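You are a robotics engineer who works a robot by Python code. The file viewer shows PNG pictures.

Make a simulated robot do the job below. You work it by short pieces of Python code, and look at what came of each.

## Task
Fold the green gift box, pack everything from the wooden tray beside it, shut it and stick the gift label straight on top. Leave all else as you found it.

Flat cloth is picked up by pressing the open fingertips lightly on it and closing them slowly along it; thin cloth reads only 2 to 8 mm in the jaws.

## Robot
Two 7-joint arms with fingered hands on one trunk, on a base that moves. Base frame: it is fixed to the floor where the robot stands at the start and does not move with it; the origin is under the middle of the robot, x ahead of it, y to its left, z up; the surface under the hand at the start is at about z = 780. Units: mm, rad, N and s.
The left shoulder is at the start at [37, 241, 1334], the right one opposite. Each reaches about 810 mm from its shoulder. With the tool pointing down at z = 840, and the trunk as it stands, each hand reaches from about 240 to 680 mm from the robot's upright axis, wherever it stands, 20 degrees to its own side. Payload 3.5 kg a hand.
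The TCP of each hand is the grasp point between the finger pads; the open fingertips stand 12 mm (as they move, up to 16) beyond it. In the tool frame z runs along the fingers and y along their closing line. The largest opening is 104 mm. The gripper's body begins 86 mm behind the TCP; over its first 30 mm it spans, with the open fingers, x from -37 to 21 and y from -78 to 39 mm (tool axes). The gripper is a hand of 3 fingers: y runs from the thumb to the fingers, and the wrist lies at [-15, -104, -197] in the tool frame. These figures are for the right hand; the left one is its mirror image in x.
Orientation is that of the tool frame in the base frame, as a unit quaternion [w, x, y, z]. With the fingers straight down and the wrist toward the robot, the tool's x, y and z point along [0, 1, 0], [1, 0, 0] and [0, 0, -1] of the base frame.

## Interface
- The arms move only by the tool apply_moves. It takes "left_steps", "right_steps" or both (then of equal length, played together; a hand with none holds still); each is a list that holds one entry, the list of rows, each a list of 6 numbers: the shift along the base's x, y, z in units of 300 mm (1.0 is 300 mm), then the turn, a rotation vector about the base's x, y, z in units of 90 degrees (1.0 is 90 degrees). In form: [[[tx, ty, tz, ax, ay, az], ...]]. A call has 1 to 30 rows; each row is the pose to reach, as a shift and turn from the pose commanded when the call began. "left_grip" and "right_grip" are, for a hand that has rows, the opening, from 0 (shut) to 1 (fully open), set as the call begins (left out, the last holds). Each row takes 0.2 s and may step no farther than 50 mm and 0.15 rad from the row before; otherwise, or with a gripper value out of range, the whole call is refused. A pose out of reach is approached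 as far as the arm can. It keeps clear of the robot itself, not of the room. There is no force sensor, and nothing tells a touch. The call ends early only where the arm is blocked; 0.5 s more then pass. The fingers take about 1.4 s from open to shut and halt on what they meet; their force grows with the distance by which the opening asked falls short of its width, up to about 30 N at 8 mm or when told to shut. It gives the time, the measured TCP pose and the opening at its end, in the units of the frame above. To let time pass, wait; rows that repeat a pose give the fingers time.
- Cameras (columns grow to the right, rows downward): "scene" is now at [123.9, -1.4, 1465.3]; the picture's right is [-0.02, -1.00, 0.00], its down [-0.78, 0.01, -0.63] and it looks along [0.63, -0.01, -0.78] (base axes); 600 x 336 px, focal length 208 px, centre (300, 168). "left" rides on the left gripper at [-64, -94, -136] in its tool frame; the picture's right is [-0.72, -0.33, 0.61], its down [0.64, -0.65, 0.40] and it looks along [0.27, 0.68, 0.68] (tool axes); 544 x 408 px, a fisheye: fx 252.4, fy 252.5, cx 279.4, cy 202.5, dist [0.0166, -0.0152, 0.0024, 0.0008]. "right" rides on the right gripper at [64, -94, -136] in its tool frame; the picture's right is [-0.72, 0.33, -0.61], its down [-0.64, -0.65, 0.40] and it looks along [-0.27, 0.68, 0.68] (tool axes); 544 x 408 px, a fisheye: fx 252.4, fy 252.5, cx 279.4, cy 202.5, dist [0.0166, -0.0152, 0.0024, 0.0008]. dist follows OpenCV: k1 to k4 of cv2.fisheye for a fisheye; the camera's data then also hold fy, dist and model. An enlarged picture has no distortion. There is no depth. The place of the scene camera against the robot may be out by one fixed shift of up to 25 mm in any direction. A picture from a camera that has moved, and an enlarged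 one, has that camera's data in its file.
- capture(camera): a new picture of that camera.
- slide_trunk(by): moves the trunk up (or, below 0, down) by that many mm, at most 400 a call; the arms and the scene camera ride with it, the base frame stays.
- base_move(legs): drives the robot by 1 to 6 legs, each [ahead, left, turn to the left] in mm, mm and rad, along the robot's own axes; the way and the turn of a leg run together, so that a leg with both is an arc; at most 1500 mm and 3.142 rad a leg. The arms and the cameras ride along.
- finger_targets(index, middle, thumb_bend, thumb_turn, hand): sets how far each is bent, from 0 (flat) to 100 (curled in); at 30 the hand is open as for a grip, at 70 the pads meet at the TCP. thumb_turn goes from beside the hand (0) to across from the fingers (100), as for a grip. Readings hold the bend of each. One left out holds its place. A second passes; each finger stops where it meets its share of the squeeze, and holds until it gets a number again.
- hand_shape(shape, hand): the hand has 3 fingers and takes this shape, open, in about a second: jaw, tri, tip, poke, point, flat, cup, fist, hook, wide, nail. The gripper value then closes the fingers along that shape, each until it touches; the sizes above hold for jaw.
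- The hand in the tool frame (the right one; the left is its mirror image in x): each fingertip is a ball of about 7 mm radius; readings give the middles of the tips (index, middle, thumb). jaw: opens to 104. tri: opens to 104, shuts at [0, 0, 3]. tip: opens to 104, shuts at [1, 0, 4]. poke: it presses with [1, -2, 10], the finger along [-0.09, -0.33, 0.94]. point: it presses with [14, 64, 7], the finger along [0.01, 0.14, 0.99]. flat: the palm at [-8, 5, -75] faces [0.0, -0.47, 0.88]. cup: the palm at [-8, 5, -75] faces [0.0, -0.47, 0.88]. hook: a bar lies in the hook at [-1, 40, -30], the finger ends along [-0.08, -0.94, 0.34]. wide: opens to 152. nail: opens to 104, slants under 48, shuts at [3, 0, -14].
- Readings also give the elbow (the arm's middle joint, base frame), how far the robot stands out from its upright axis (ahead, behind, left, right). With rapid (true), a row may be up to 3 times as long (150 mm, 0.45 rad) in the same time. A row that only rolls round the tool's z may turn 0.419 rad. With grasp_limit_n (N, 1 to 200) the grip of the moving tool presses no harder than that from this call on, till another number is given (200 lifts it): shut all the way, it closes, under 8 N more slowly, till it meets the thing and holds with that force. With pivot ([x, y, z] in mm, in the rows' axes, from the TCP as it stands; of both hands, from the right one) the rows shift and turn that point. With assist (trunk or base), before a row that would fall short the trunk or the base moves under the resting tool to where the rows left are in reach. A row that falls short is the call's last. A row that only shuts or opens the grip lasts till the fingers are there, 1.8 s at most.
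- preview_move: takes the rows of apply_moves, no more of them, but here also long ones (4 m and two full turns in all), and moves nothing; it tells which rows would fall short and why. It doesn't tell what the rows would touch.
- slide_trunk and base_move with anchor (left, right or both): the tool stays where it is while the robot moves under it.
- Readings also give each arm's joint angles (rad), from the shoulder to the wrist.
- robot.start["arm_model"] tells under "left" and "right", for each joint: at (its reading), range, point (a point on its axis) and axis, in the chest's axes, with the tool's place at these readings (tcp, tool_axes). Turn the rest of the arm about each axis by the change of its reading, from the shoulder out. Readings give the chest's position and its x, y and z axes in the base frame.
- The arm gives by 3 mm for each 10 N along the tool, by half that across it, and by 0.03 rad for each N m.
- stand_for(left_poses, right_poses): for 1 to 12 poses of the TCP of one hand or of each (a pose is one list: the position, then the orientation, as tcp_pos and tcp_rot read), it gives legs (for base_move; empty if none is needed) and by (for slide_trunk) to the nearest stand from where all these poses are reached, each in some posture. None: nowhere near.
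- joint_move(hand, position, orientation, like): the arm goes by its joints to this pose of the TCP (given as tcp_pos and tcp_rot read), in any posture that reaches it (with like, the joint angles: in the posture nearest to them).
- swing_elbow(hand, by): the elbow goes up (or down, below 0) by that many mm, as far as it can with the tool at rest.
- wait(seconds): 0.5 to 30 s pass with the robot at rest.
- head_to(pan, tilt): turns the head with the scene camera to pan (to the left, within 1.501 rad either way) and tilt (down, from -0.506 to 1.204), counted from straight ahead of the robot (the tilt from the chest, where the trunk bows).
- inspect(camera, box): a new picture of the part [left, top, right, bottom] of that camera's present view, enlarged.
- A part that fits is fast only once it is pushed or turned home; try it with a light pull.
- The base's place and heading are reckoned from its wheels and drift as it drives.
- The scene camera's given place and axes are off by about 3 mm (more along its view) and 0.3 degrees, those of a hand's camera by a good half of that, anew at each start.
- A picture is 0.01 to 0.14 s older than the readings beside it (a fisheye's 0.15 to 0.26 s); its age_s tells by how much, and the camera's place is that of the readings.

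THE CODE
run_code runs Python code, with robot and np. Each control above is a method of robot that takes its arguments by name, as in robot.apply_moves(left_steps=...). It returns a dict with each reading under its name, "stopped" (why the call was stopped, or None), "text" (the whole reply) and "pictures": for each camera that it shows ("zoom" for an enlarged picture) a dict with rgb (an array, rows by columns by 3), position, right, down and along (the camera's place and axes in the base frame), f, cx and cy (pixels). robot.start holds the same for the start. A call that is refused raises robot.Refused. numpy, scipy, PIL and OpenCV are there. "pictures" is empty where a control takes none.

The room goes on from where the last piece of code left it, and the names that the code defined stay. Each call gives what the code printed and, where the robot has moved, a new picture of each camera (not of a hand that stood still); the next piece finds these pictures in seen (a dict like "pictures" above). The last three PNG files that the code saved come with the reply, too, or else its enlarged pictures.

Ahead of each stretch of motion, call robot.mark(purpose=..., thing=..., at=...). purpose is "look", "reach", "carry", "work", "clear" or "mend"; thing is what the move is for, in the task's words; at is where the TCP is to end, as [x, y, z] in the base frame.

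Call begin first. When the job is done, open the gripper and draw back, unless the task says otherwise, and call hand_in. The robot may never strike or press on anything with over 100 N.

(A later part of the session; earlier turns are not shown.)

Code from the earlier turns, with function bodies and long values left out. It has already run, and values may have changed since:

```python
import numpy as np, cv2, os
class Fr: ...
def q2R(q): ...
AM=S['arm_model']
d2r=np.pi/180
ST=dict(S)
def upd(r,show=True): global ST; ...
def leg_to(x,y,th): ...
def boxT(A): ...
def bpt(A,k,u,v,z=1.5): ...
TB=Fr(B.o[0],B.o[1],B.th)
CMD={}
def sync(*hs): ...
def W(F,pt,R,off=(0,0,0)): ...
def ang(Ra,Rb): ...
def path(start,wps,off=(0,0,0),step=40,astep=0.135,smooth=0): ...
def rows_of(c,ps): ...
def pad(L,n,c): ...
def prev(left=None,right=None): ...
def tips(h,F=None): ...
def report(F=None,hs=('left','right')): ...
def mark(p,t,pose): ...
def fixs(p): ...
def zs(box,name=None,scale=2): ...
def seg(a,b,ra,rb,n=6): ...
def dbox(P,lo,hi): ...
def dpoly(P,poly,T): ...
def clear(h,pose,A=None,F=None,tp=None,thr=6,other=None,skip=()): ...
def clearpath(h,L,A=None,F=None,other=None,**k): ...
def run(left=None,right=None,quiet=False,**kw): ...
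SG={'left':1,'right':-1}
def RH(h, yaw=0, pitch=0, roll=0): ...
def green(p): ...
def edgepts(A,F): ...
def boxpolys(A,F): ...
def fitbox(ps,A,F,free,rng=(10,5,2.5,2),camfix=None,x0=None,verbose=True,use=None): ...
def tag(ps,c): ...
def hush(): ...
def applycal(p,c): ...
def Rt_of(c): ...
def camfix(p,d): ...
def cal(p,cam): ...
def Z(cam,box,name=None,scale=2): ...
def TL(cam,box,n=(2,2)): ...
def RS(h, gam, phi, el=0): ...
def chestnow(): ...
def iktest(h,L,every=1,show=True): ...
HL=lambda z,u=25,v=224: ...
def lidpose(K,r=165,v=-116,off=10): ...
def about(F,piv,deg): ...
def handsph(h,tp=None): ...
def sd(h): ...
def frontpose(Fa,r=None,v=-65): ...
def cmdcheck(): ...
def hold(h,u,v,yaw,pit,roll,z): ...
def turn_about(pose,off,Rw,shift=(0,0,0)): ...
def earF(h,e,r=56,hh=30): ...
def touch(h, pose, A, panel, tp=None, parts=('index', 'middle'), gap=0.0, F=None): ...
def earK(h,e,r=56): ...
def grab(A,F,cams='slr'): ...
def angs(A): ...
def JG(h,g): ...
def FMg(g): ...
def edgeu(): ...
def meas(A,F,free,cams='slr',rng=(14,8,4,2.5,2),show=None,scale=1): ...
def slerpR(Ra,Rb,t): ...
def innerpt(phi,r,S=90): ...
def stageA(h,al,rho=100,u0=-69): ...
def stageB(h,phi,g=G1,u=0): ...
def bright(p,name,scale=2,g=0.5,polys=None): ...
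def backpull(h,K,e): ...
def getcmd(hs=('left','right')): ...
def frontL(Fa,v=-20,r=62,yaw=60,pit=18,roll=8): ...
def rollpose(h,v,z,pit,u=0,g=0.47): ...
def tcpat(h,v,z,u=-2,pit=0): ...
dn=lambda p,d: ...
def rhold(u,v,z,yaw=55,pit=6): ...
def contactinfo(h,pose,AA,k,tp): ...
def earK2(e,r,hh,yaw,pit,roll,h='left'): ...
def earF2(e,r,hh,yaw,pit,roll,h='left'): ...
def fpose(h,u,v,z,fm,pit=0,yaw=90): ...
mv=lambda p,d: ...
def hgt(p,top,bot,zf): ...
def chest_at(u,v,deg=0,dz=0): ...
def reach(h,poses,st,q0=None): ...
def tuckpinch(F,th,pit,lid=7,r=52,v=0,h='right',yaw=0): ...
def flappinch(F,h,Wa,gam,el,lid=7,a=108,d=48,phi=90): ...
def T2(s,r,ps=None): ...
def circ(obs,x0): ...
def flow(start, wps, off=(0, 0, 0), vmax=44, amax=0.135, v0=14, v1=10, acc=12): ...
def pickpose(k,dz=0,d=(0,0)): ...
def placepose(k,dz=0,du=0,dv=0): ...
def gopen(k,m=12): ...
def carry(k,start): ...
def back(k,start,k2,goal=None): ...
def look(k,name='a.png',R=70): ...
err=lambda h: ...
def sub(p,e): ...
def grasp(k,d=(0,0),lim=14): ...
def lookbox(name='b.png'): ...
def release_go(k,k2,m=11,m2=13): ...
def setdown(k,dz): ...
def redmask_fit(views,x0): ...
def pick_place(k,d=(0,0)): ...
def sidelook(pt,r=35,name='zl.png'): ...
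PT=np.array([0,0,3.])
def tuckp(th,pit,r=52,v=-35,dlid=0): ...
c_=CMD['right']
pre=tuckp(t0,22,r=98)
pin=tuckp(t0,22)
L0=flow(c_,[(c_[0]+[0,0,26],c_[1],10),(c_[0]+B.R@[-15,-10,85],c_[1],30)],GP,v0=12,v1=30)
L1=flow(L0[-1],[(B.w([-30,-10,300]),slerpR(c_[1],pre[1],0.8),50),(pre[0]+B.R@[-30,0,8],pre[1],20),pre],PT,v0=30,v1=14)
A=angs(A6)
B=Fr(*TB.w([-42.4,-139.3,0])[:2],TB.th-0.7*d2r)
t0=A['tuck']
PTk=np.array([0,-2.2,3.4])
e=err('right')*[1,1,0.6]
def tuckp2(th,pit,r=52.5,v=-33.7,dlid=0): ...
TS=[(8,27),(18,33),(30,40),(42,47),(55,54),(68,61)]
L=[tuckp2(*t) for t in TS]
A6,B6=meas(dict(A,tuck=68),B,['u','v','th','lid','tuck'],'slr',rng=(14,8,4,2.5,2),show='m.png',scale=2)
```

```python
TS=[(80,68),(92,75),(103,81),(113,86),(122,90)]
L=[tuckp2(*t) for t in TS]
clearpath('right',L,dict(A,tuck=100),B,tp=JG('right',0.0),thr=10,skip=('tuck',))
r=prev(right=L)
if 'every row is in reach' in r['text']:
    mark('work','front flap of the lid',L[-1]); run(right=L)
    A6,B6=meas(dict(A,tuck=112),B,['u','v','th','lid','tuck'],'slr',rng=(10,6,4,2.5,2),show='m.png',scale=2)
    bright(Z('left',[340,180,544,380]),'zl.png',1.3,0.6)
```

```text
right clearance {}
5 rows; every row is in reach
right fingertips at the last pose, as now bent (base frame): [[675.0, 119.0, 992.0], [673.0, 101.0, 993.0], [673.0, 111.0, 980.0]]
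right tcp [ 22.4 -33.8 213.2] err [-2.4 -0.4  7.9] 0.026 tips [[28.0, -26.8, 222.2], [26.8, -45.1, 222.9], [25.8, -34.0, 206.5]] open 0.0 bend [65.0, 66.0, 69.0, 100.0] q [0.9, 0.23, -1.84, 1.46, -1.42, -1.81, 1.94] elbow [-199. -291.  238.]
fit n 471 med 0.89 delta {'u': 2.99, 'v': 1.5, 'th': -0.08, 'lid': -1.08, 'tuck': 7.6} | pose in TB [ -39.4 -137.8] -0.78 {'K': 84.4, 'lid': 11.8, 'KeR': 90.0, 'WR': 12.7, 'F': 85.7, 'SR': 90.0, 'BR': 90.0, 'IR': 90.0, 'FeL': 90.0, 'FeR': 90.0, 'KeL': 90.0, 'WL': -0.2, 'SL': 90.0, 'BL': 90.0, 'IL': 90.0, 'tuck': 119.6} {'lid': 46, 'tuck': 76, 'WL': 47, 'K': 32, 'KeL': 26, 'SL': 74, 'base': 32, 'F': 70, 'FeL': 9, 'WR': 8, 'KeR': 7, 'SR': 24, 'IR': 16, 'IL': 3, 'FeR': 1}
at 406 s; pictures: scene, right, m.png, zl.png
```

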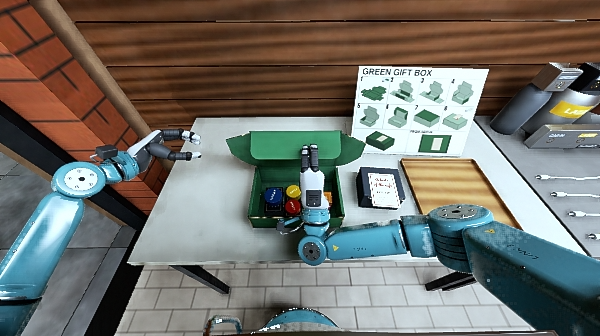

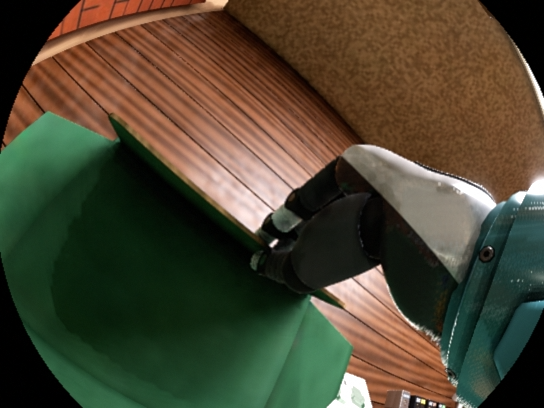

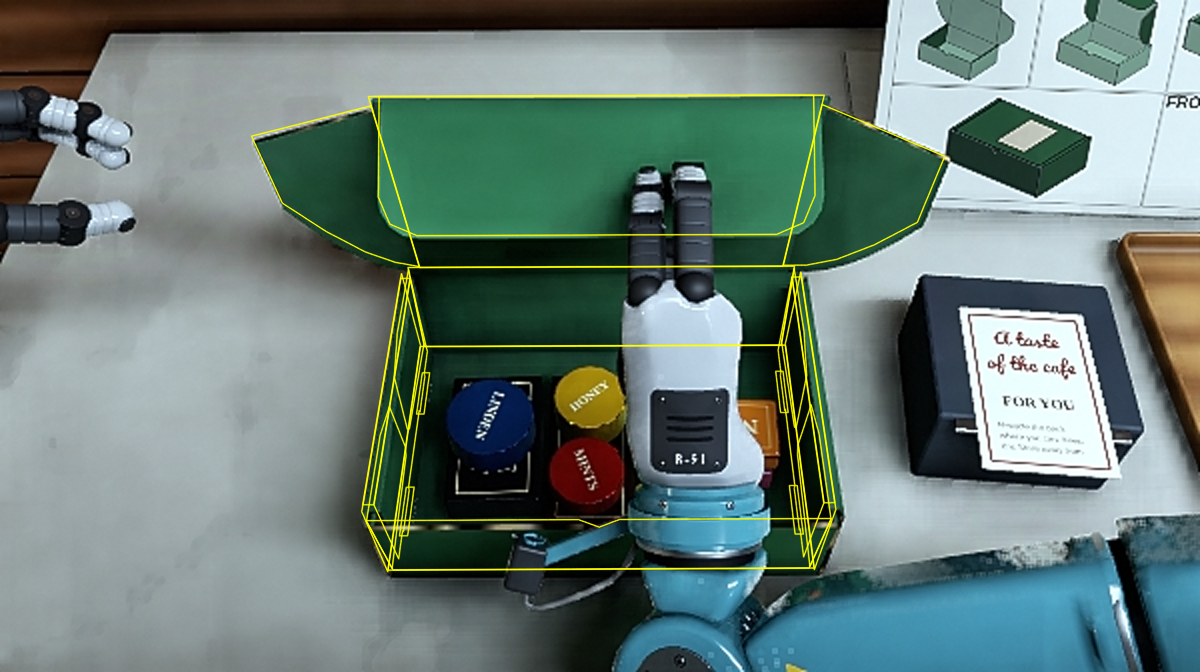

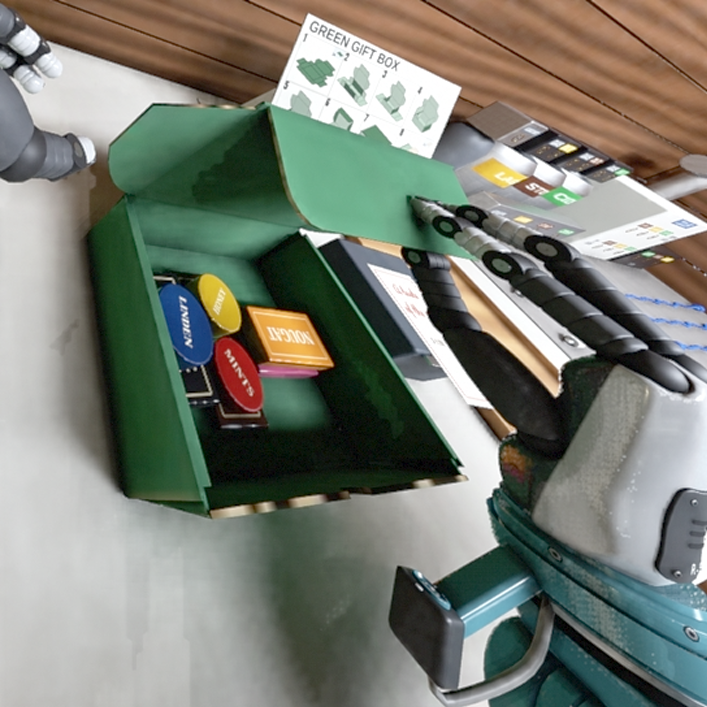

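```python
A=dict(A,tuck=62); LID0=A['lid']; BETA0=180-A['K']-A['lid']; print(BETA0)
def flapA(WL,WR,beta,tk=62): return dict(A,WL=WL,WR=WR,lid=180-A['K']-beta,tuck=tk)
def flappose(h,Wa,beta,e_,dl,a=104,d=48,out=0,ctl=PT):
    k='W'+sd(h); AA=flapA(Wa,Wa,beta); T=boxT(AA)[k][:3,:3]; s=SG[h]
    y=-T[:,2]; z=np.cos(e_*d2r)*(-s*T[:,1])-np.sin(e_*d2r)*T[:,0]
    z2=np.cos(dl*d2r)*z+np.sin(dl*d2r)*y; y2=np.cos(dl*d2r)*y-np.sin(dl*d2r)*z; R=np.array([np.cross(y2,z2),y2,z2]).T
    return W(B,bpt(AA,k,160+a,s*(117.5+d),1.3)-out*z,R,ctl)
for a_,d_ in((104,48),(92,50)):
  print('a,d',a_,d_)
  for Wa,beta,e_,dl in [(5,BETA0,32,16),(45,BETA0,32,0),(99,BETA0,32,-24),(99,65,40,-26),(99,50,47,-28),(99,45,50,-28),(99,45,56,-28),(99,40,56,-28)]:
    pr=flappose('right',Wa,beta,e_,dl,a_,d_); pl=flappose('left',Wa,beta,e_,dl,a_,d_)
    print(Wa,beta,e_,dl,B.l(pr[0]).round(),'z',(B.R.T@pr[1][:,2]).round(2),clear('right',pr,flapA(Wa,Wa,beta),B,tp=JG('right',0.03),thr=14,other=(pl,JG('left',0.03)),skip=('WR',)))
```

```text
82.63444326962059
a,d 104 48
5 82.63444326962059 32 16 [  71. -168.  183.] z [ 0.4  0.8 -0.5] {}
45 82.63444326962059 32 0 [  41. -153.  179.] z [ 0.7  0.6 -0.5] {}
99 82.63444326962059 32 -24 [  27. -111.  177.] z [ 0.9  0.3 -0.4] {'wrist/o_wrist': 2.8}
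99 65 40 -26 [  -0. -111.  154.] z [ 0.9  0.3 -0.2] {'wrist/o_wrist': 23.5}
99 50 47 -28 [ -16. -111.  128.] z [ 0.9  0.4 -0.1] {}
99 45 50 -28 [ -20. -111.  119.] z [ 0.9  0.4 -0. ] {}
99 45 56 -28 [ -20. -111.  119.] z [ 0.9  0.4 -0.1] {}
99 40 56 -28 [ -23. -111.  110.] z [ 0.9  0.4 -0. ] {'middle/FeR': 11.5, 'middle/SR': 6.1, 'middle/BR': 5.8, 'middle/IR': 7.3}
a,d 92 50
5 82.63444326962059 32 16 [  72. -170.  171.] z [ 0.4  0.8 -0.5] {}
45 82.63444326962059 32 0 [  41. -155.  167.] z [ 0.7  0.6 -0.5] {}
99 82.63444326962059 32 -24 [  26. -111.  165.] z [ 0.9  0.3 -0.4] {'wrist/o_wrist': 2.2}
99 65 40 -26 [   3. -111.  142.] z [ 0.9  0.3 -0.2] {'wrist/o_wrist': 22.9}
99 50 47 -28 [ -10. -111.  118.] z [ 0.9  0.4 -0.1] {}
99 45 50 -28 [ -13. -111.  109.] z [ 0.9  0.4 -0. ] {'middle/SR': 5.9, 'middle/BR': 5.6, 'middle/IR': 7.0, 'palm/F': 11.1, 'palm/FeR': 11.6, 'palm/SR': 10.9, 'palm/BR': 13.2}
99 45 56 -28 [ -13. -111.  109.] z [ 0.9  0.4 -0.1] {'middle/SR': 5.8, 'middle/BR': 5.5, 'middle/IR': 6.8}
99 40 56 -28 [ -15. -111.  100.] z [ 0.9  0.4 -0. ] {'middle/FeR': 6.3, 'middle/SR': -2.2, 'middle/BR': -2.8, 'middle/IR': -1.7, 'palm/F': 8.5, 'palm/FeR': 8.8, 'palm/SR': 8.7, 'palm/BR': 11.6}
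at 406 s; pictures: none, as the robot has not moved
```

```python
def fseq(h,W0):
    return [flappose(h,W0+(97-W0)*t,BETA0,32,16-50*t) for t in np.linspace(0,1,11)[1:]]
def dseq(h): return [flappose(h,97,b,np.interp(b,[44,BETA0],[54,32]),-34) for b in (78,72,66,60,54,49,44)]
c_=CMD['right']
R0_=[tuckp2(112,89,r=58),tuckp2(100,86,r=72),tuckp2(90,82,r=96)]
preR=flappose('right',A['WR'],BETA0,32,16,out=52); preL=flappose('left',A['WL'],BETA0,32,16,out=52)
mid=slerpR(R0_[-1][1],preR[1],0.55)
R1_=flow(R0_[-1],[(B.w([-55,-150,235]),mid,50),(preR[0]+B.R@[-28,-22,8],preR[1],20),preR],PT,v0=30,v1=14)
L1_=flow(CMD['left'],[preL],PT,v0=14,v1=14)
clearpath('right',R1_,A,B,tp=JG('right',0.36),thr=8); clearpath('left',L1_,A,B,tp=JG('left',0.36),thr=8)
n=len(R0_+R1_); print(n,len(L1_))
LLall=[CMD['left']]*(n-len(L1_))+L1_+[flappose('left',A['WL'],BETA0,32,16)]+fseq('left',A['WL'])+dseq('left'); RRall=R0_+R1_+[flappose('right',A['WR'],BETA0,32,16)]+fseq('right',A['WR'])+dseq('right')
prev(left=LLall,right=RRall)
for pl,pr in list(zip(fseq('left',0)+dseq('left'),fseq('right',12)+dseq('right')))[8:12]: print(clear('right',pr,None,B,tp=JG('right',0.03),other=(pl,JG('left',0.03)),thr=30))
o=iktest('right',RRall,every=4)
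```

```text
right clearance {}
left clearance {}
15 3
33 rows; every row is in reach
left fingertips at the last pose, as now bent (base frame): [[664.0, 283.0, 896.0], [661.0, 282.0, 879.0], [629.0, 238.0, 899.0]]
right fingertips at the last pose, as now bent (base frame): [[626.0, 32.0, 903.0], [623.0, 33.0, 886.0], [615.0, 46.0, 899.0]]
{}
{}
{}
{}
0 [ 0.6  0.3 -1.4  1.5 -1.7 -1.5  1.9] 0 0.0 [-272. -302.  189.]
4 [ 0.2  0.4 -1.1  2.1 -1.6 -1.2  1.8] 0 0.0 [-362. -354.  172.]
8 [-0.   0.7 -0.8  2.4 -1.1 -0.9  1.9] 0 0.0 [-415. -436.  212.]
12 [-0.1  0.9 -0.3  2.2 -0.1 -0.5  1.9] 0 0.0 [-413. -478.  250.]
16 [ 0.1  0.5 -0.3  2.1  0.  -0.6  1.6] 0 0.0 [-380. -389.  184.]
20 [-0.   0.1 -0.3  2.2 -0.3 -0.9  1.7] 0 0.0 [-415. -290.  153.]
24 [-0.  -0.  -0.5  2.1 -0.7 -1.1  2.1] 0 0.0 [-419. -237.  151.]
28 [-0.2 -0.1 -0.5  2.1 -0.9 -0.8  2.4] 0 0.0 [-469. -226.  157.]
32 [-0.3 -0.2 -0.3  1.9 -1.6 -0.4  3. ] 0 0.0 [-511. -191.  174.]
at 406 s; pictures: scene
```

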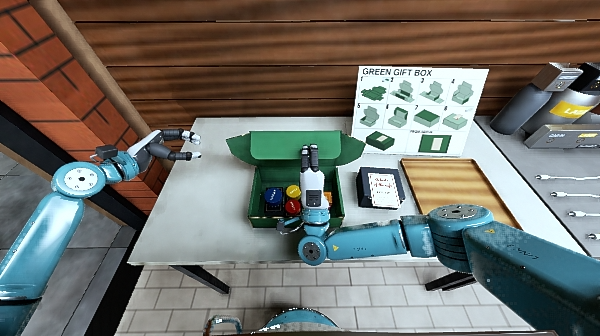

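```python
mark('clear','front flap of the lid',R0_[-1]); run(right=[c_]+R0_,right_grip=0.36,quiet=True)
mark('reach','side flaps of the lid',flappose('right',A['WR'],BETA0,32,16)); run(left=[CMD['left']]*(len(R1_)-len(L1_))+L1_,right=R1_)
A6,B6=meas(dict(A,tuck=62),B,['u','v','th','K','lid','tuck','WR','WL'],'slr',rng=(14,8,4,2.5,2),show='m.png',scale=2)
```

```text
left tcp [ 72.2 209.2 207.4] err [ 0.2 -2.9 -3.5] 0.009 tips [[98.9, 208.0, 218.3], [101.6, 217.9, 203.5], [45.9, 200.2, 198.3]] open 40.1 bend [54.0, 54.0, 55.0, 100.0] q [0.2, 0.59, -0.08, 1.84, 1.26, -0.59, 0.41] elbow [-364.  396.  208.]
right tcp [  52.5 -211.1  207.3] err [ 1.4 -1.5 -0.9] 0.003 tips [[77.3, -216.6, 217.2], [77.1, -225.0, 202.7], [31.7, -197.0, 199.1]] open 38.1 bend [55.0, 56.0, 55.0, 100.0] q [0.87, 1.18, -1.37, 2.09, -0.64, -0.63, 2.89] elbow [-304. -521.  355.]
fit n 601 med 1.1 delta {'u': 1.85, 'v': -3.12, 'th': 0.29, 'K': -1.76, 'lid': 1.59, 'tuck': 130.19, 'WR': 2.35, 'WL': 3.21} | pose in TB [ -40.6 -142.4] -0.41 {'K': 82.7, 'lid': 14.5, 'KeR': 90.0, 'WR': 15.0, 'F': 85.7, 'SR': 90.0, 'BR': 90.0, 'IR': 90.0, 'FeL': 90.0, 'FeR': 90.0, 'KeL': 90.0, 'WL': 3.0, 'SL': 90.0, 'BL': 90.0, 'IL': 90.0, 'tuck': 192.2} {'lid': 70, 'tuck': 53, 'WL': 53, 'F': 96, 'IL': 20, 'WR': 56, 'SR': 104, 'base': 19, 'FeR': 11, 'IR': 30, 'K': 21, 'KeL': 12, 'SL': 37, 'KeR': 19}
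at 412 s; pictures: scene, right, left, m.png
```

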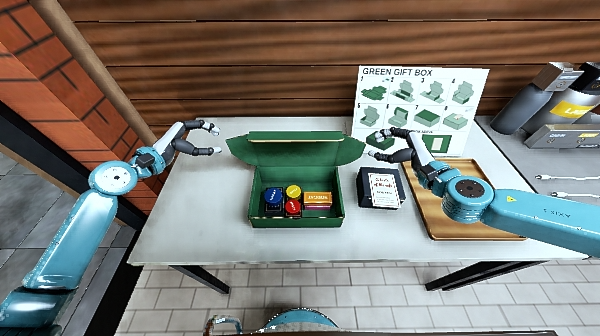

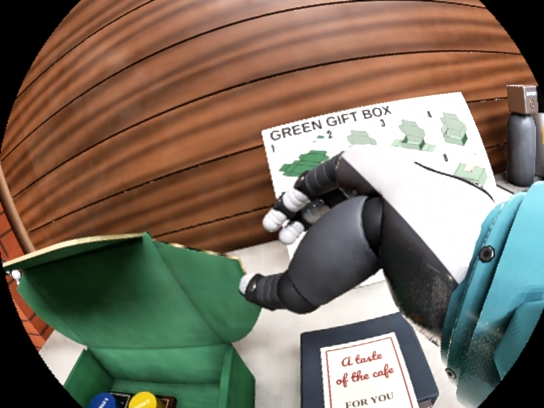

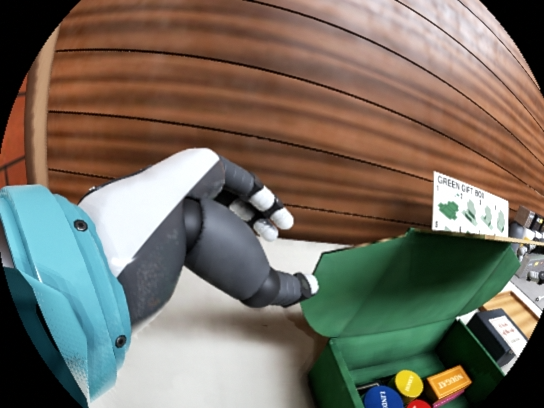

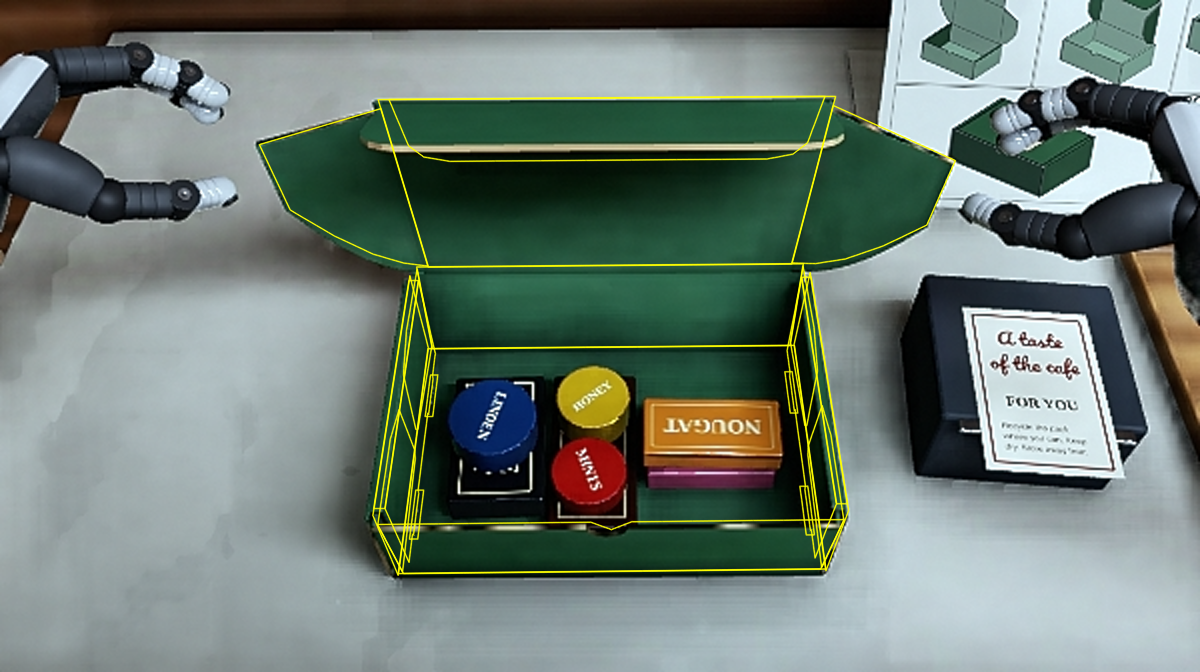

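```python
A6,B6=meas(dict(A,tuck=58),B,['u','v','th','lid','WR','WL'],'slr',rng=(6,4,2.5,2))
for cams in('s','l','r'): meas(dict(A,tuck=58),B,['u','v','lid','WR','WL'],cams,rng=(6,4,2.5,2))
LLall=[flappose('left',A['WL'],BETA0,32,16)]+fseq('left',A['WL'])+dseq('left'); RRall=[flappose('right',A['WR'],BETA0,32,16)]+fseq('right',A['WR'])+dseq('right')
prev(left=LLall,right=RRall)
o=iktest('left',LLall,every=3); o=iktest('right',RRall,every=3)
```

```text
fit n 546 med 1.09 delta {'u': 0.92, 'v': -0.49, 'th': -0.35, 'lid': -0.37, 'WR': -1.8, 'WL': 1.85} | pose in TB [ -41.5 -139.8] -1.05 {'K': 84.4, 'lid': 12.6, 'KeR': 90.0, 'WR': 10.9, 'F': 85.7, 'SR': 90.0, 'BR': 90.0, 'IR': 90.0, 'FeL': 90.0, 'FeR': 90.0, 'KeL': 90.0, 'WL': 1.6, 'SL': 90.0, 'BL': 90.0, 'IL': 90.0, 'tuck': 58.0} {'lid': 71, 'tuck': 64, 'WL': 59, 'K': 12, 'F': 67, 'FeL': 1, 'SL': 79, 'IL': 6, 'WR': 55, 'KeR': 14, 'base': 10, 'FeR': 7, 'SR': 72, 'IR': 13, 'KeL': 16}
fit n 248 med 0.57 delta {'u': -0.96, 'v': -0.98, 'lid': -0.68, 'WR': -0.79, 'WL': 0.17} | pose in TB [ -43.4 -140.3] -0.7 {'K': 84.4, 'lid': 12.2, 'KeR': 90.0, 'WR': 11.9, 'F': 85.7, 'SR': 90.0, 'BR': 90.0, 'IR': 90.0, 'FeL': 90.0, 'FeR': 90.0, 'KeL': 90.0, 'WL': -0.0, 'SL': 90.0, 'BL': 90.0, 'IL': 90.0, 'tuck': 58.0} {'lid': 29, 'tuck': 54, 'WL': 15, 'base': 35, 'F': 61, 'FeL': 7, 'SL': 6, 'IL': 1, 'WR': 17, 'KeR': 2, 'SR': 10, 'IR': 5, 'FeR': 6}
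fit n 262 med 0.84 delta {'u': 1.77, 'v': 0.66, 'lid': -0.17, 'WR': 0.01, 'WL': 0.75} | pose in TB [ -40.6 -138.7] -0.7 {'K': 84.4, 'lid': 12.7, 'KeR': 90.0, 'WR': 12.7, 'F': 85.7, 'SR': 90.0, 'BR': 90.0, 'IR': 90.0, 'FeL': 90.0, 'FeR': 90.0, 'KeL': 90.0, 'WL': 0.6, 'SL': 90.0, 'BL': 90.0, 'IL': 90.0, 'tuck': 58.0} {'K': 18, 'lid': 27, 'KeL': 16, 'WL': 23, 'base': 23, 'SL': 42, 'SR': 23, 'IR': 12, 'F': 55, 'FeR': 6, 'KeR': 2, 'WR': 15}
fit n 194 med 0.81 delta {'u': -0.44, 'v': -3.15, 'lid': -0.65, 'WR': 0.15, 'WL': 0.95} | pose in TB [ -42.9 -142.4] -0.7 {'K': 84.4, 'lid': 12.3, 'KeR': 90.0, 'WR': 12.8, 'F': 85.7, 'SR': 90.0, 'BR': 90.0, 'IR': 90.0, 'FeL': 90.0, 'FeR': 90.0, 'KeL': 90.0, 'WL': 0.7, 'SL': 90.0, 'BL': 90.0, 'IL': 90.0, 'tuck': 58.0} {'base': 26, 'K': 9, 'lid': 9, 'tuck': 14, 'KeL': 2, 'SL': 27, 'IL': 3, 'WL': 21, 'KeR': 16, 'SR': 44, 'WR': 23}
18 rows; every row is in reach
left fingertips at the last pose, as now bent (base frame): [[664.0, 283.0, 896.0], [661.0, 282.0, 879.0], [629.0, 238.0, 899.0]]
right fingertips at the last pose, as now bent (base frame): [[630.0, 16.0, 900.0], [628.0, 18.0, 883.0], [609.0, 64.0, 902.0]]
0 [ 0.2  0.5 -0.2  1.8  1.1 -0.6  0.5] 0 0.0 [-357.  370.  191.]
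3 [ 0.1  0.2 -0.1  2.1  0.5 -0.7  1. ] 0 0.0 [-399.  302.  159.]
6 [-0.   0.1 -0.2  2.2 -0.1 -0.9  1.4] 0 0.0 [-424.  250.  151.]
9 [-0.  -0.  -0.4  2.2 -0.5 -1.   1.9] 0 0.0 [-428.  217.  150.]
12 [-0.1 -0.  -0.4  2.1 -0.8 -0.9  2.2] 0 0.0 [-458.  211.  154.]
15 [-0.3 -0.2 -0.3  2.  -1.  -0.4  2.4] 0 0.0 [-509.  169.  172.]
17 [-0.3 -0.1 -0.3  1.9 -1.4 -0.4  3. ] 0 0.0 [-510.  198.  167.]
0 [ 0.3  0.8 -0.7  2.  -0.3 -0.5  2.1] 0 0.0 [-338. -456.  239.]
3 [ 0.1  0.5 -0.4  2.1 -0.2 -0.8  1.8] 0 0.0 [-384. -376.  177.]
6 [ 0.   0.1 -0.4  2.2 -0.4 -0.9  1.8] 0 0.0 [-413. -286.  151.]
9 [-0.  -0.  -0.5  2.2 -0.7 -1.1  2.1] 0 0.0 [-418. -238.  150.]
12 [-0.1 -0.  -0.5  2.1 -0.8 -0.9  2.3] 0 0.0 [-450. -230.  153.]
15 [-0.3 -0.1 -0.4  2.  -1.2 -0.5  2.6] 0 0.0 [-500. -203.  168.]
17 [-0.3 -0.2 -0.3  1.9 -1.6 -0.4  3. ] 0 0.0 [-511. -192.  174.]
at 412 s; pictures: scene
```

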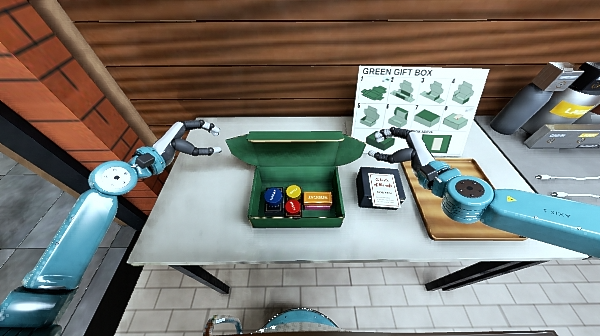

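```python
B=Fr(*TB.w([-42.2,-140.2,0])[:2],TB.th-0.75*d2r); A=dict(A,tuck=58,lid=12.4,WR=12,WL=0.5); BETA0=180-A['K']-A['lid']
def seqs(h,e0,e1,e2,dl=-34,bend=45,a=104,d=48):
    W0=A['W'+sd(h)]
    f=[flappose(h,W0+(97-W0)*t,BETA0,e0+(e1-e0)*t,16+(dl-16)*t,a,d) for t in np.linspace(0,1,11)]
    bs=np.linspace(BETA0,bend,8)[1:]
    return f,[flappose(h,97,b,np.interp(b,[bend,BETA0],[e2,e1]),dl,a,d) for b in bs],bs
rg=np.array(AM['left']['range'])
for e0,e1,e2 in[(32,32,54),(32,42,66),(36,48,74),(40,55,82)]:
    f,dd,bs=seqs('left',e0,e1,e2); o=iktest('left',f+dd,show=False); Q=np.array([x[0] for x in o])
    print(e0,e1,e2,'q at fold end',Q[10].round(2),'end',Q[-1].round(2),'max step',np.abs(np.diff(Q,axis=0)).max().round(2),'elbow',B.l(o[-1][3]).round())
    fr,dr,_=seqs('right',e0,e1,e2)
    print('    ',clear('left',f[-1],flapA(97,97,BETA0,58),B,tp=JG('left',0.02),thr=12,other=(fr[-1],JG('right',0)),skip=('WL',)),clear('left',dd[-1],flapA(97,97,45,58),B,tp=JG('left',0.02),thr=14,skip=('WL',)))
```

```text
32 32 54 q at fold end [-0.  -0.  -0.4  2.2 -0.6 -1.1  2.1] end [-0.4 -0.4 -0.1  1.9 -1.2 -0.1  2.5] max step 0.25 elbow [-518.  116.  192.]
     {} {}
32 42 66 q at fold end [ 0.1 -0.  -0.4  2.2 -0.5 -1.4  2. ] end [-0.3 -0.1 -0.3  2.1 -0.8 -0.7  2.3] max step 0.28 elbow [-502.  202.  164.]
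     {} {}
36 48 74 q at fold end [ 0.2 -0.1 -0.4  2.2 -0.4 -1.5  2. ] end [-0.2  0.  -0.4  2.2 -0.6 -0.9  2.2] max step 0.26 elbow [-482.  220.  158.]
     {} {'thumb/tuck': 12.7}
40 55 82 q at fold end [ 0.3 -0.1 -0.4  2.2 -0.4 -1.7  1.9] end [-0.1  0.  -0.4  2.2 -0.5 -1.1  2.1] max step 0.24 elbow [-456.  226.  153.]
     {} {'thumb/tuck': 7.0}
at 412 s; pictures: none, as the robot has not moved
```

```python
mark('reach','side flaps of the lid',flappose('right',A['WR'],BETA0,36,16))
upd(robot.swing_elbow(hand='right',by=-140),False); report(hs=['right'])
E={h:err(h) for h in('left','right')}
SQ={h:seqs(h,36,46,72) for h in('left','right')}
AP={h:flow(CMD[h],[sub(flappose(h,A['W'+sd(h)],BETA0,36,16,out=24),E[h]),sub(SQ[h][0][0],E[h])],PT,v0=14,v1=8) for h in E}
for h in E: clearpath(h,AP[h],A,B,tp=JG(h,0.36),thr=8)
run(left=AP['left'],right=AP['right'])
run(left=[CMD['left']],right=[CMD['right']],left_grip=0.0,right_grip=0.0,grasp_limit_n=10); print(ST['left_fingertips'],ST['right_fingertips'])
A6,B6=meas(A,B,['lid','WR','WL'],'s',rng=(6,4,2.5,2),show='m.png',scale=2)
```

```text
right tcp [  52.5 -210.1  207.3] err [ 1.5 -1.5 -0.9] 0.005 tips [[77.3, -215.6, 217.2], [77.2, -224.0, 202.6], [31.7, -196.0, 199.1]] open 38.1 bend [55.0, 56.0, 55.0, 100.0] q [0.07, 0.69, -0.24, 2.09, 0.25, -0.46, 1.49] elbow [-386. -439.  217.]
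left clearance {}
right clearance {}
left tcp [ 76.5 167.6 183.3] err [ 0.9 -2.7 -3.9] 0.011 tips [[103.3, 166.1, 193.9], [105.7, 177.0, 179.7], [50.2, 158.8, 173.9]] open 40.1 bend [54.0, 54.0, 55.0, 100.0] q [0.21, 0.48, -0.15, 1.86, 0.97, -0.6, 0.53] elbow [-357.  367.  188.]
right tcp [  64.6 -163.9  184.3] err [0.3 1.1 0.9] 0.006 tips [[89.6, -168.7, 194.0], [89.1, -178.2, 180.2], [43.6, -150.4, 175.5]] open 38.1 bend [55.0, 56.0, 55.0, 100.0] q [0.16, 0.54, -0.35, 2.04, 0.12, -0.57, 1.42] elbow [-367. -394.  189.]
left tcp [ 74.9 167.9 183.5] err [-0.7 -2.4 -3.7] 0.01 tips [[80.4, 160.9, 187.7], [83.4, 173.6, 174.7], [68.4, 164.0, 180.4]] open 0.1 bend [70.0, 70.0, 70.0, 100.0] q [0.21, 0.48, -0.15, 1.86, 0.98, -0.6, 0.53] elbow [-357.  367.  188.]
right tcp [  64.4 -164.2  184.2] err [0.1 0.8 0.8] 0.007 tips [[69.5, -158.2, 188.7], [68.7, -168.7, 174.2], [57.9, -157.5, 180.0]] open 0.0 bend [71.0, 71.0, 68.0, 100.0] q [0.16, 0.54, -0.35, 2.04, 0.12, -0.57, 1.42] elbow [-367. -394.  189.]
[[-6.9, 4.7, 5.2], [11.2, 6.8, 3.1], [-0.4, -7.8, 2.4]] [[7.3, 3.1, 4.5], [-10.6, 2.9, 4.1], [0.3, -9.6, 3.6]]
fit n 208 med 0.73 delta {'lid': 0.14, 'WR': 3.2, 'WL': -1.39} | pose in TB [ -42.2 -140.2] -0.75 {'K': 84.4, 'lid': 12.5, 'KeR': 90.0, 'WR': 15.2, 'F': 85.7, 'SR': 90.0, 'BR': 90.0, 'IR': 90.0, 'FeL': 90.0, 'FeR': 90.0, 'KeL': 90.0, 'WL': -0.9, 'SL': 90.0, 'BL': 90.0, 'IL': 90.0, 'tuck': 58.0} {'lid': 32, 'tuck': 50, 'WL': 11, 'K': 2, 'KeL': 1, 'base': 33, 'F': 49, 'SL': 7, 'WR': 11, 'KeR': 3, 'IR': 2, 'SR': 7}
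at 417 s; pictures: scene, right, left, m.png
```

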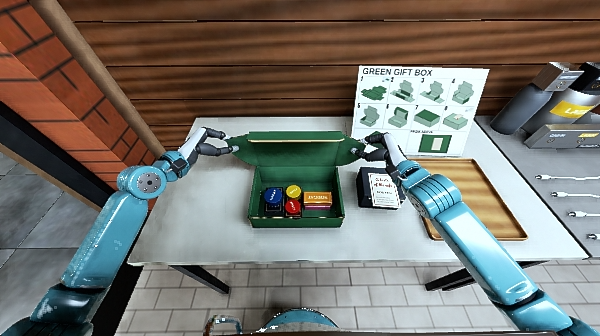

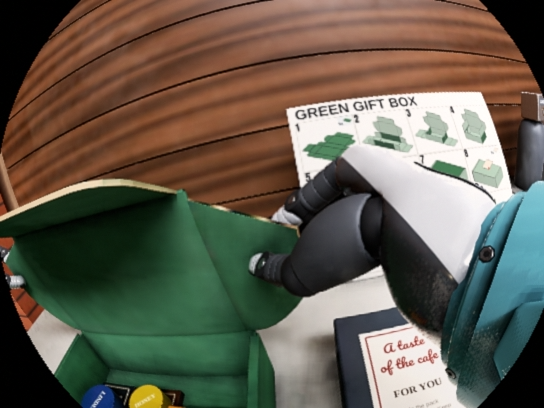

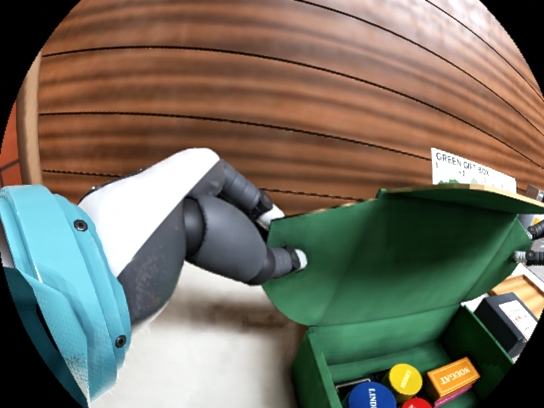

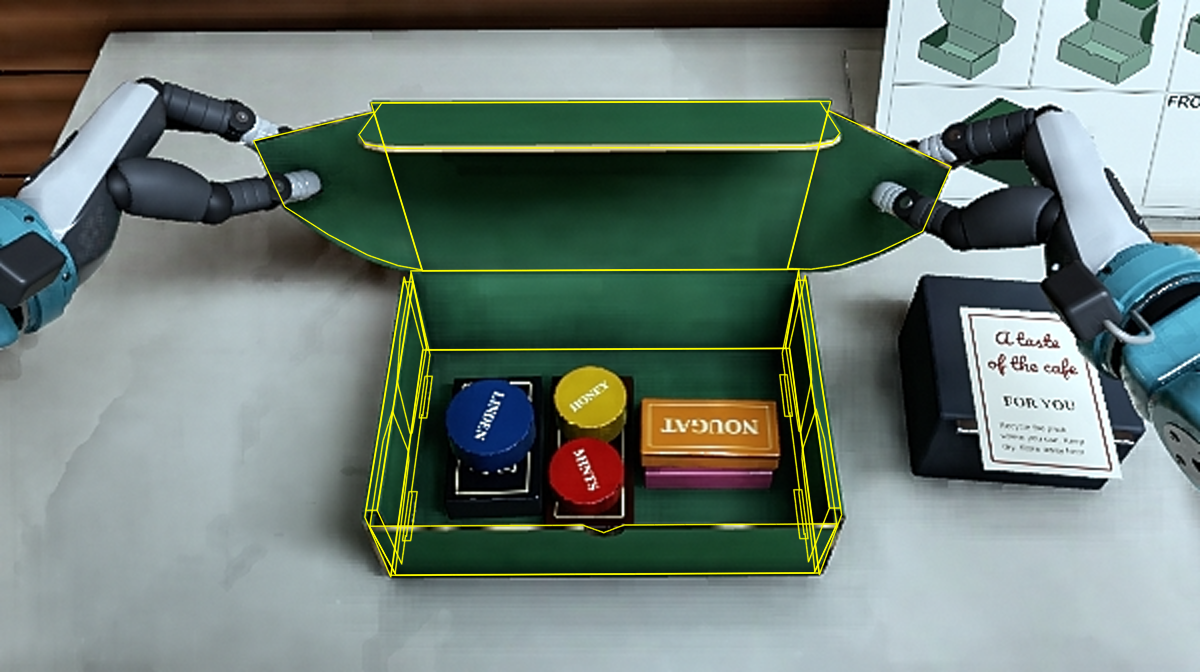

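```python
A=dict(A,WR=15,WL=-0.5)
CT={'left':np.array([0,-1.0,3.3]),'right':np.array([0,-3.3,3.9])}; AD={}; E={h:err(h) for h in CT}
for h in CT:
    k='W'+sd(h); P=B.l(np.array(ST[h+'_tcp_pos'])+q2R(ST[h+'_tcp_rot'])@CT[h]); q=np.linalg.inv(boxT(A)[k])@np.r_[P,1]; AD[h]=(q[0]-160,abs(q[1])-117.5); print(h,q.round(1),AD[h])
def fp(h,Wa,beta,e_,dl): return sub(flappose(h,Wa,beta,e_,dl,*AD[h],ctl=CT[h]),E[h])
FS_={h:[fp(h,A['W'+sd(h)]+(98-A['W'+sd(h)])*t,BETA0+1.0*np.sin(np.pi*t),36+10*t,16-50*t) for t in np.linspace(0,1,12)[1:]] for h in CT}
r=prev(left=FS_['left'],right=FS_['right'])
if 'every row is in reach' in r['text']:
    mark('work','side flaps of the lid',FS_['right'][-1]); run(left=FS_['left'],right=FS_['right'])
    A6,B6=meas(dict(A,WL=96,WR=96),B,['u','v','th','lid','WR','WL'],'slr',rng=(10,6,4,2.5,2),show='m.png',scale=2)
```

```text
left [263.6 165.1   3.8   1. ] (np.float64(103.5610248260441), np.float64(47.58627076044988))
right [ 264.8 -162.2    3.5    1. ] (np.float64(104.76797896808847), np.float64(44.69356877447666))
11 rows; every row is in reach
left fingertips at the last pose, as now bent (base frame): [[703.0, 260.0, 960.0], [691.0, 262.0, 946.0], [692.0, 250.0, 960.0]]
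right fingertips at the last pose, as now bent (base frame): [[676.0, 26.0, 961.0], [665.0, 29.0, 947.0], [668.0, 38.0, 961.0]]
left tcp [ 30.3 120.6 179.1] err [ 1.2  4.9 -2.1] 0.037 tips [[39.9, 124.5, 179.6], [29.6, 127.4, 163.1], [30.0, 112.7, 180.9]] open 0.1 bend [69.0, 66.0, 70.0, 100.0] q [0.17, -0.0, -0.44, 2.18, -0.49, -1.48, 2.05] elbow [-369.  219.  155.]
right tcp [  32.4 -122.8  181. ] err [ 1.1 -5.9  3.3] 0.039 tips [[41.9, -125.0, 183.2], [32.0, -126.1, 168.6], [32.5, -111.4, 184.4]] open 0.8 bend [70.0, 68.0, 67.0, 100.0] q [0.3, 0.14, -0.62, 2.15, -0.44, -1.62, 2.27] elbow [-328. -277.  164.]
fit n 407 med 0.75 delta {'u': 0.0, 'v': 2.55, 'th': -0.92, 'lid': -2.27, 'WR': -9.41, 'WL': -9.55} | pose in TB [ -42.2 -137.6] -1.67 {'K': 84.4, 'lid': 10.1, 'KeR': 90.0, 'WR': 86.6, 'F': 85.7, 'SR': 90.0, 'BR': 90.0, 'IR': 90.0, 'FeL': 90.0, 'FeR': 90.0, 'KeL': 90.0, 'WL': 86.4, 'SL': 90.0, 'BL': 90.0, 'IL': 90.0, 'tuck': 58.0} {'lid': 69, 'tuck': 116, 'WL': 9, 'SL': 9, 'base': 42, 'F': 94, 'FeL': 7, 'IL': 6, 'WR': 10, 'KeR': 2, 'SR': 16, 'IR': 20, 'FeR': 4, 'K': 3}
at 420 s; pictures: scene, right, left, m.png
```

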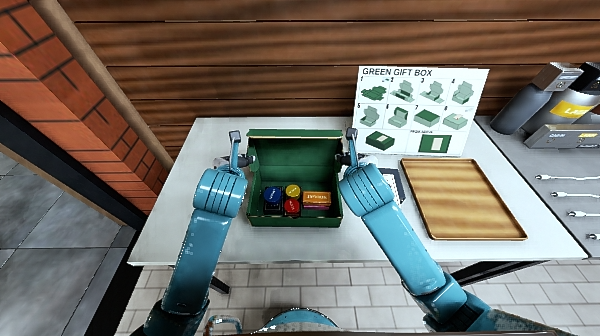

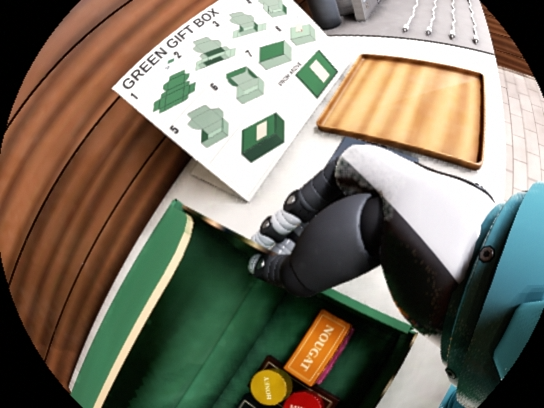

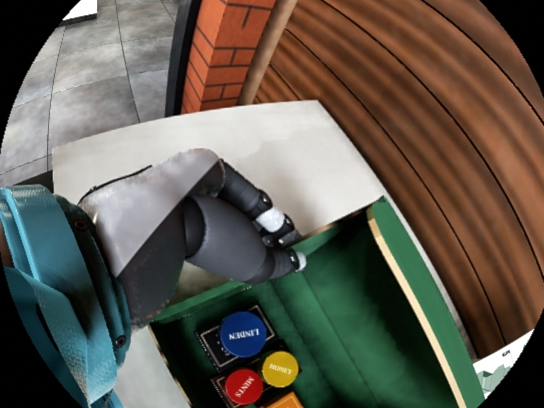

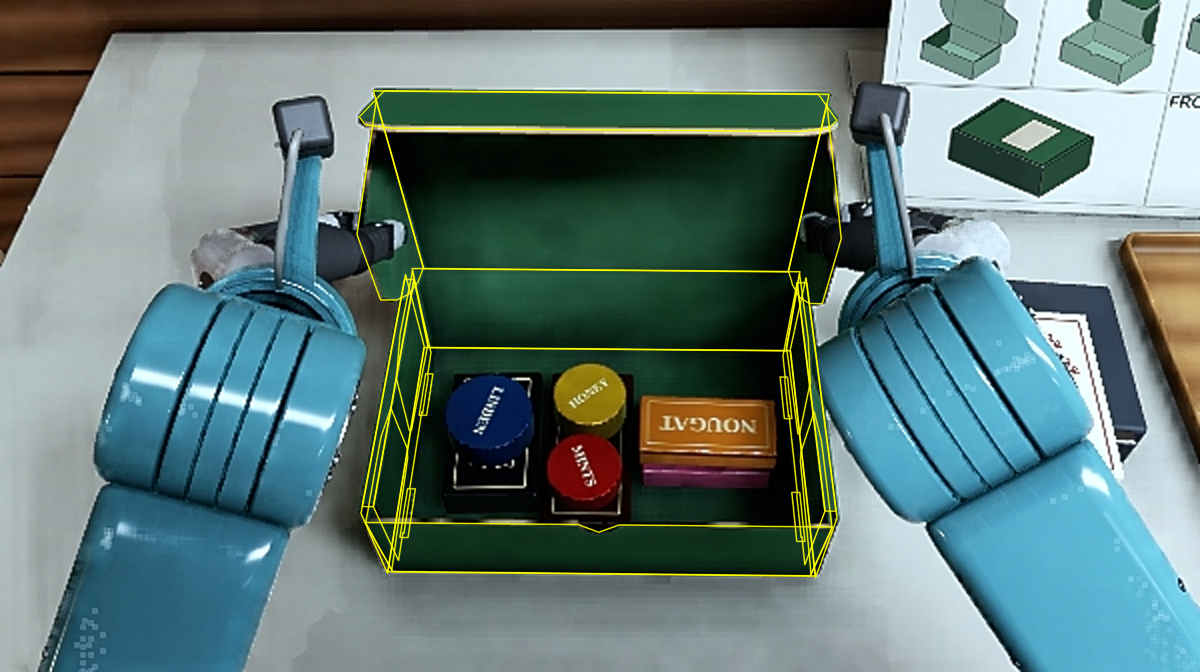

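```python
B=Fr(*TB.w([-42.4,-138.6,0])[:2],TB.th-1.5*d2r); A=dict(A,lid=10.3); BETA0=180-A['K']-A['lid']
act=lambda h:np.array(ST[h+'_tcp_pos'])+q2R(ST[h+'_tcp_rot'])@CT[h]
for h in CT:
    k='W'+sd(h); q=np.linalg.inv(boxT(dict(A,WL=86.5,WR=86.5))[k])@np.r_[B.l(act(h)),1]; print(h,q.round(1)); AD[h]=(q[0]-160,abs(q[1])-117.5)
    E[h]=act(h)-(CMD[h][0]+CMD[h][1]@CT[h])+B.R@[0,SG[h]*1.0,0]
print(E)
S1={h:[fp(h,w,BETA0,46,dl) for w,dl in((92,-29),(97.5,-33))] for h in CT}
for h in CT: print(h,B.l(CMD[h][0]).round(1),[B.l(p[0]).round(1) for p in S1[h]],round(ang(CMD[h][1],S1[h][0][1]),2))
r=prev(left=S1['left'],right=S1['right'])
if 'every row is in reach' in r['text']:
    mark('work','side flaps of the lid',S1['right'][-1]); run(left=S1['left'],right=S1['right'])
    A6,B6=meas(dict(A,WL=96,WR=96),B,['u','v','th','lid','WR','WL'],'slr',rng=(8,6,4,2.5,2),show='m.png',scale=2)
```

```text
left [263.3 167.5   4.8   1. ]
right [ 265.3 -162.5    2.3    1. ]
{'left': array([ 2. ,  5.8, -2.1]), 'right': array([ 0.4, -7.1,  3.2])}
left [ 27.8 114.5 181.2] [array([ 28.1, 112.2, 181.4]), array([ 28.4, 107.4, 181.3])] 0.09
right [  33.  -118.   177.7] [array([  33.2, -113.7,  178. ]), array([  33.3, -109.3,  177.8])] 0.08
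2 rows; every row is in reach
left fingertips at the last pose, as now bent (base frame): [[703.0, 254.0, 958.0], [694.0, 258.0, 944.0], [692.0, 243.0, 960.0]]
right fingertips at the last pose, as now bent (base frame): [[678.0, 33.0, 961.0], [668.0, 33.0, 946.0], [670.0, 47.0, 962.0]]
left tcp [ 28.8 115.  180.2] err [ 0.4  7.6 -1.1] 0.043 tips [[38.1, 119.6, 180.0], [27.8, 121.1, 165.2], [28.7, 107.0, 181.9]] open 0.1 bend [67.0, 66.0, 71.0, 100.0] q [0.24, 0.05, -0.5, 2.17, -0.45, -1.58, 2.1] elbow [-348.  225.  158.]
right tcp [  34.5 -119.3  182.9] err [ 1.2 -9.9  5.1] 0.042 tips [[43.8, -122.0, 182.7], [34.1, -123.6, 167.6], [34.8, -107.8, 186.1]] open 0.7 bend [67.0, 67.0, 66.0, 100.0] q [0.37, 0.15, -0.68, 2.13, -0.42, -1.71, 2.32] elbow [-303. -281.  169.]
fit n 426 med 1.03 delta {'u': 0.8, 'v': 2.25, 'th': 0.2, 'lid': -0.96, 'WR': -4.6, 'WL': -3.11} | pose in TB [ -41.5 -136.4] -1.3 {'K': 84.4, 'lid': 9.3, 'KeR': 90.0, 'WR': 91.4, 'F': 85.7, 'SR': 90.0, 'BR': 90.0, 'IR': 90.0, 'FeL': 90.0, 'FeR': 90.0, 'KeL': 90.0, 'WL': 92.9, 'SL': 90.0, 'BL': 90.0, 'IL': 90.0, 'tuck': 58.0} {'lid': 81, 'tuck': 119, 'WL': 13, 'SL': 15, 'base': 43, 'F': 91, 'FeL': 6, 'IL': 5, 'WR': 8, 'K': 11, 'FeR': 4, 'KeR': 2, 'SR': 11, 'IR': 17}
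at 421 s; pictures: scene, right, left, m.png
```

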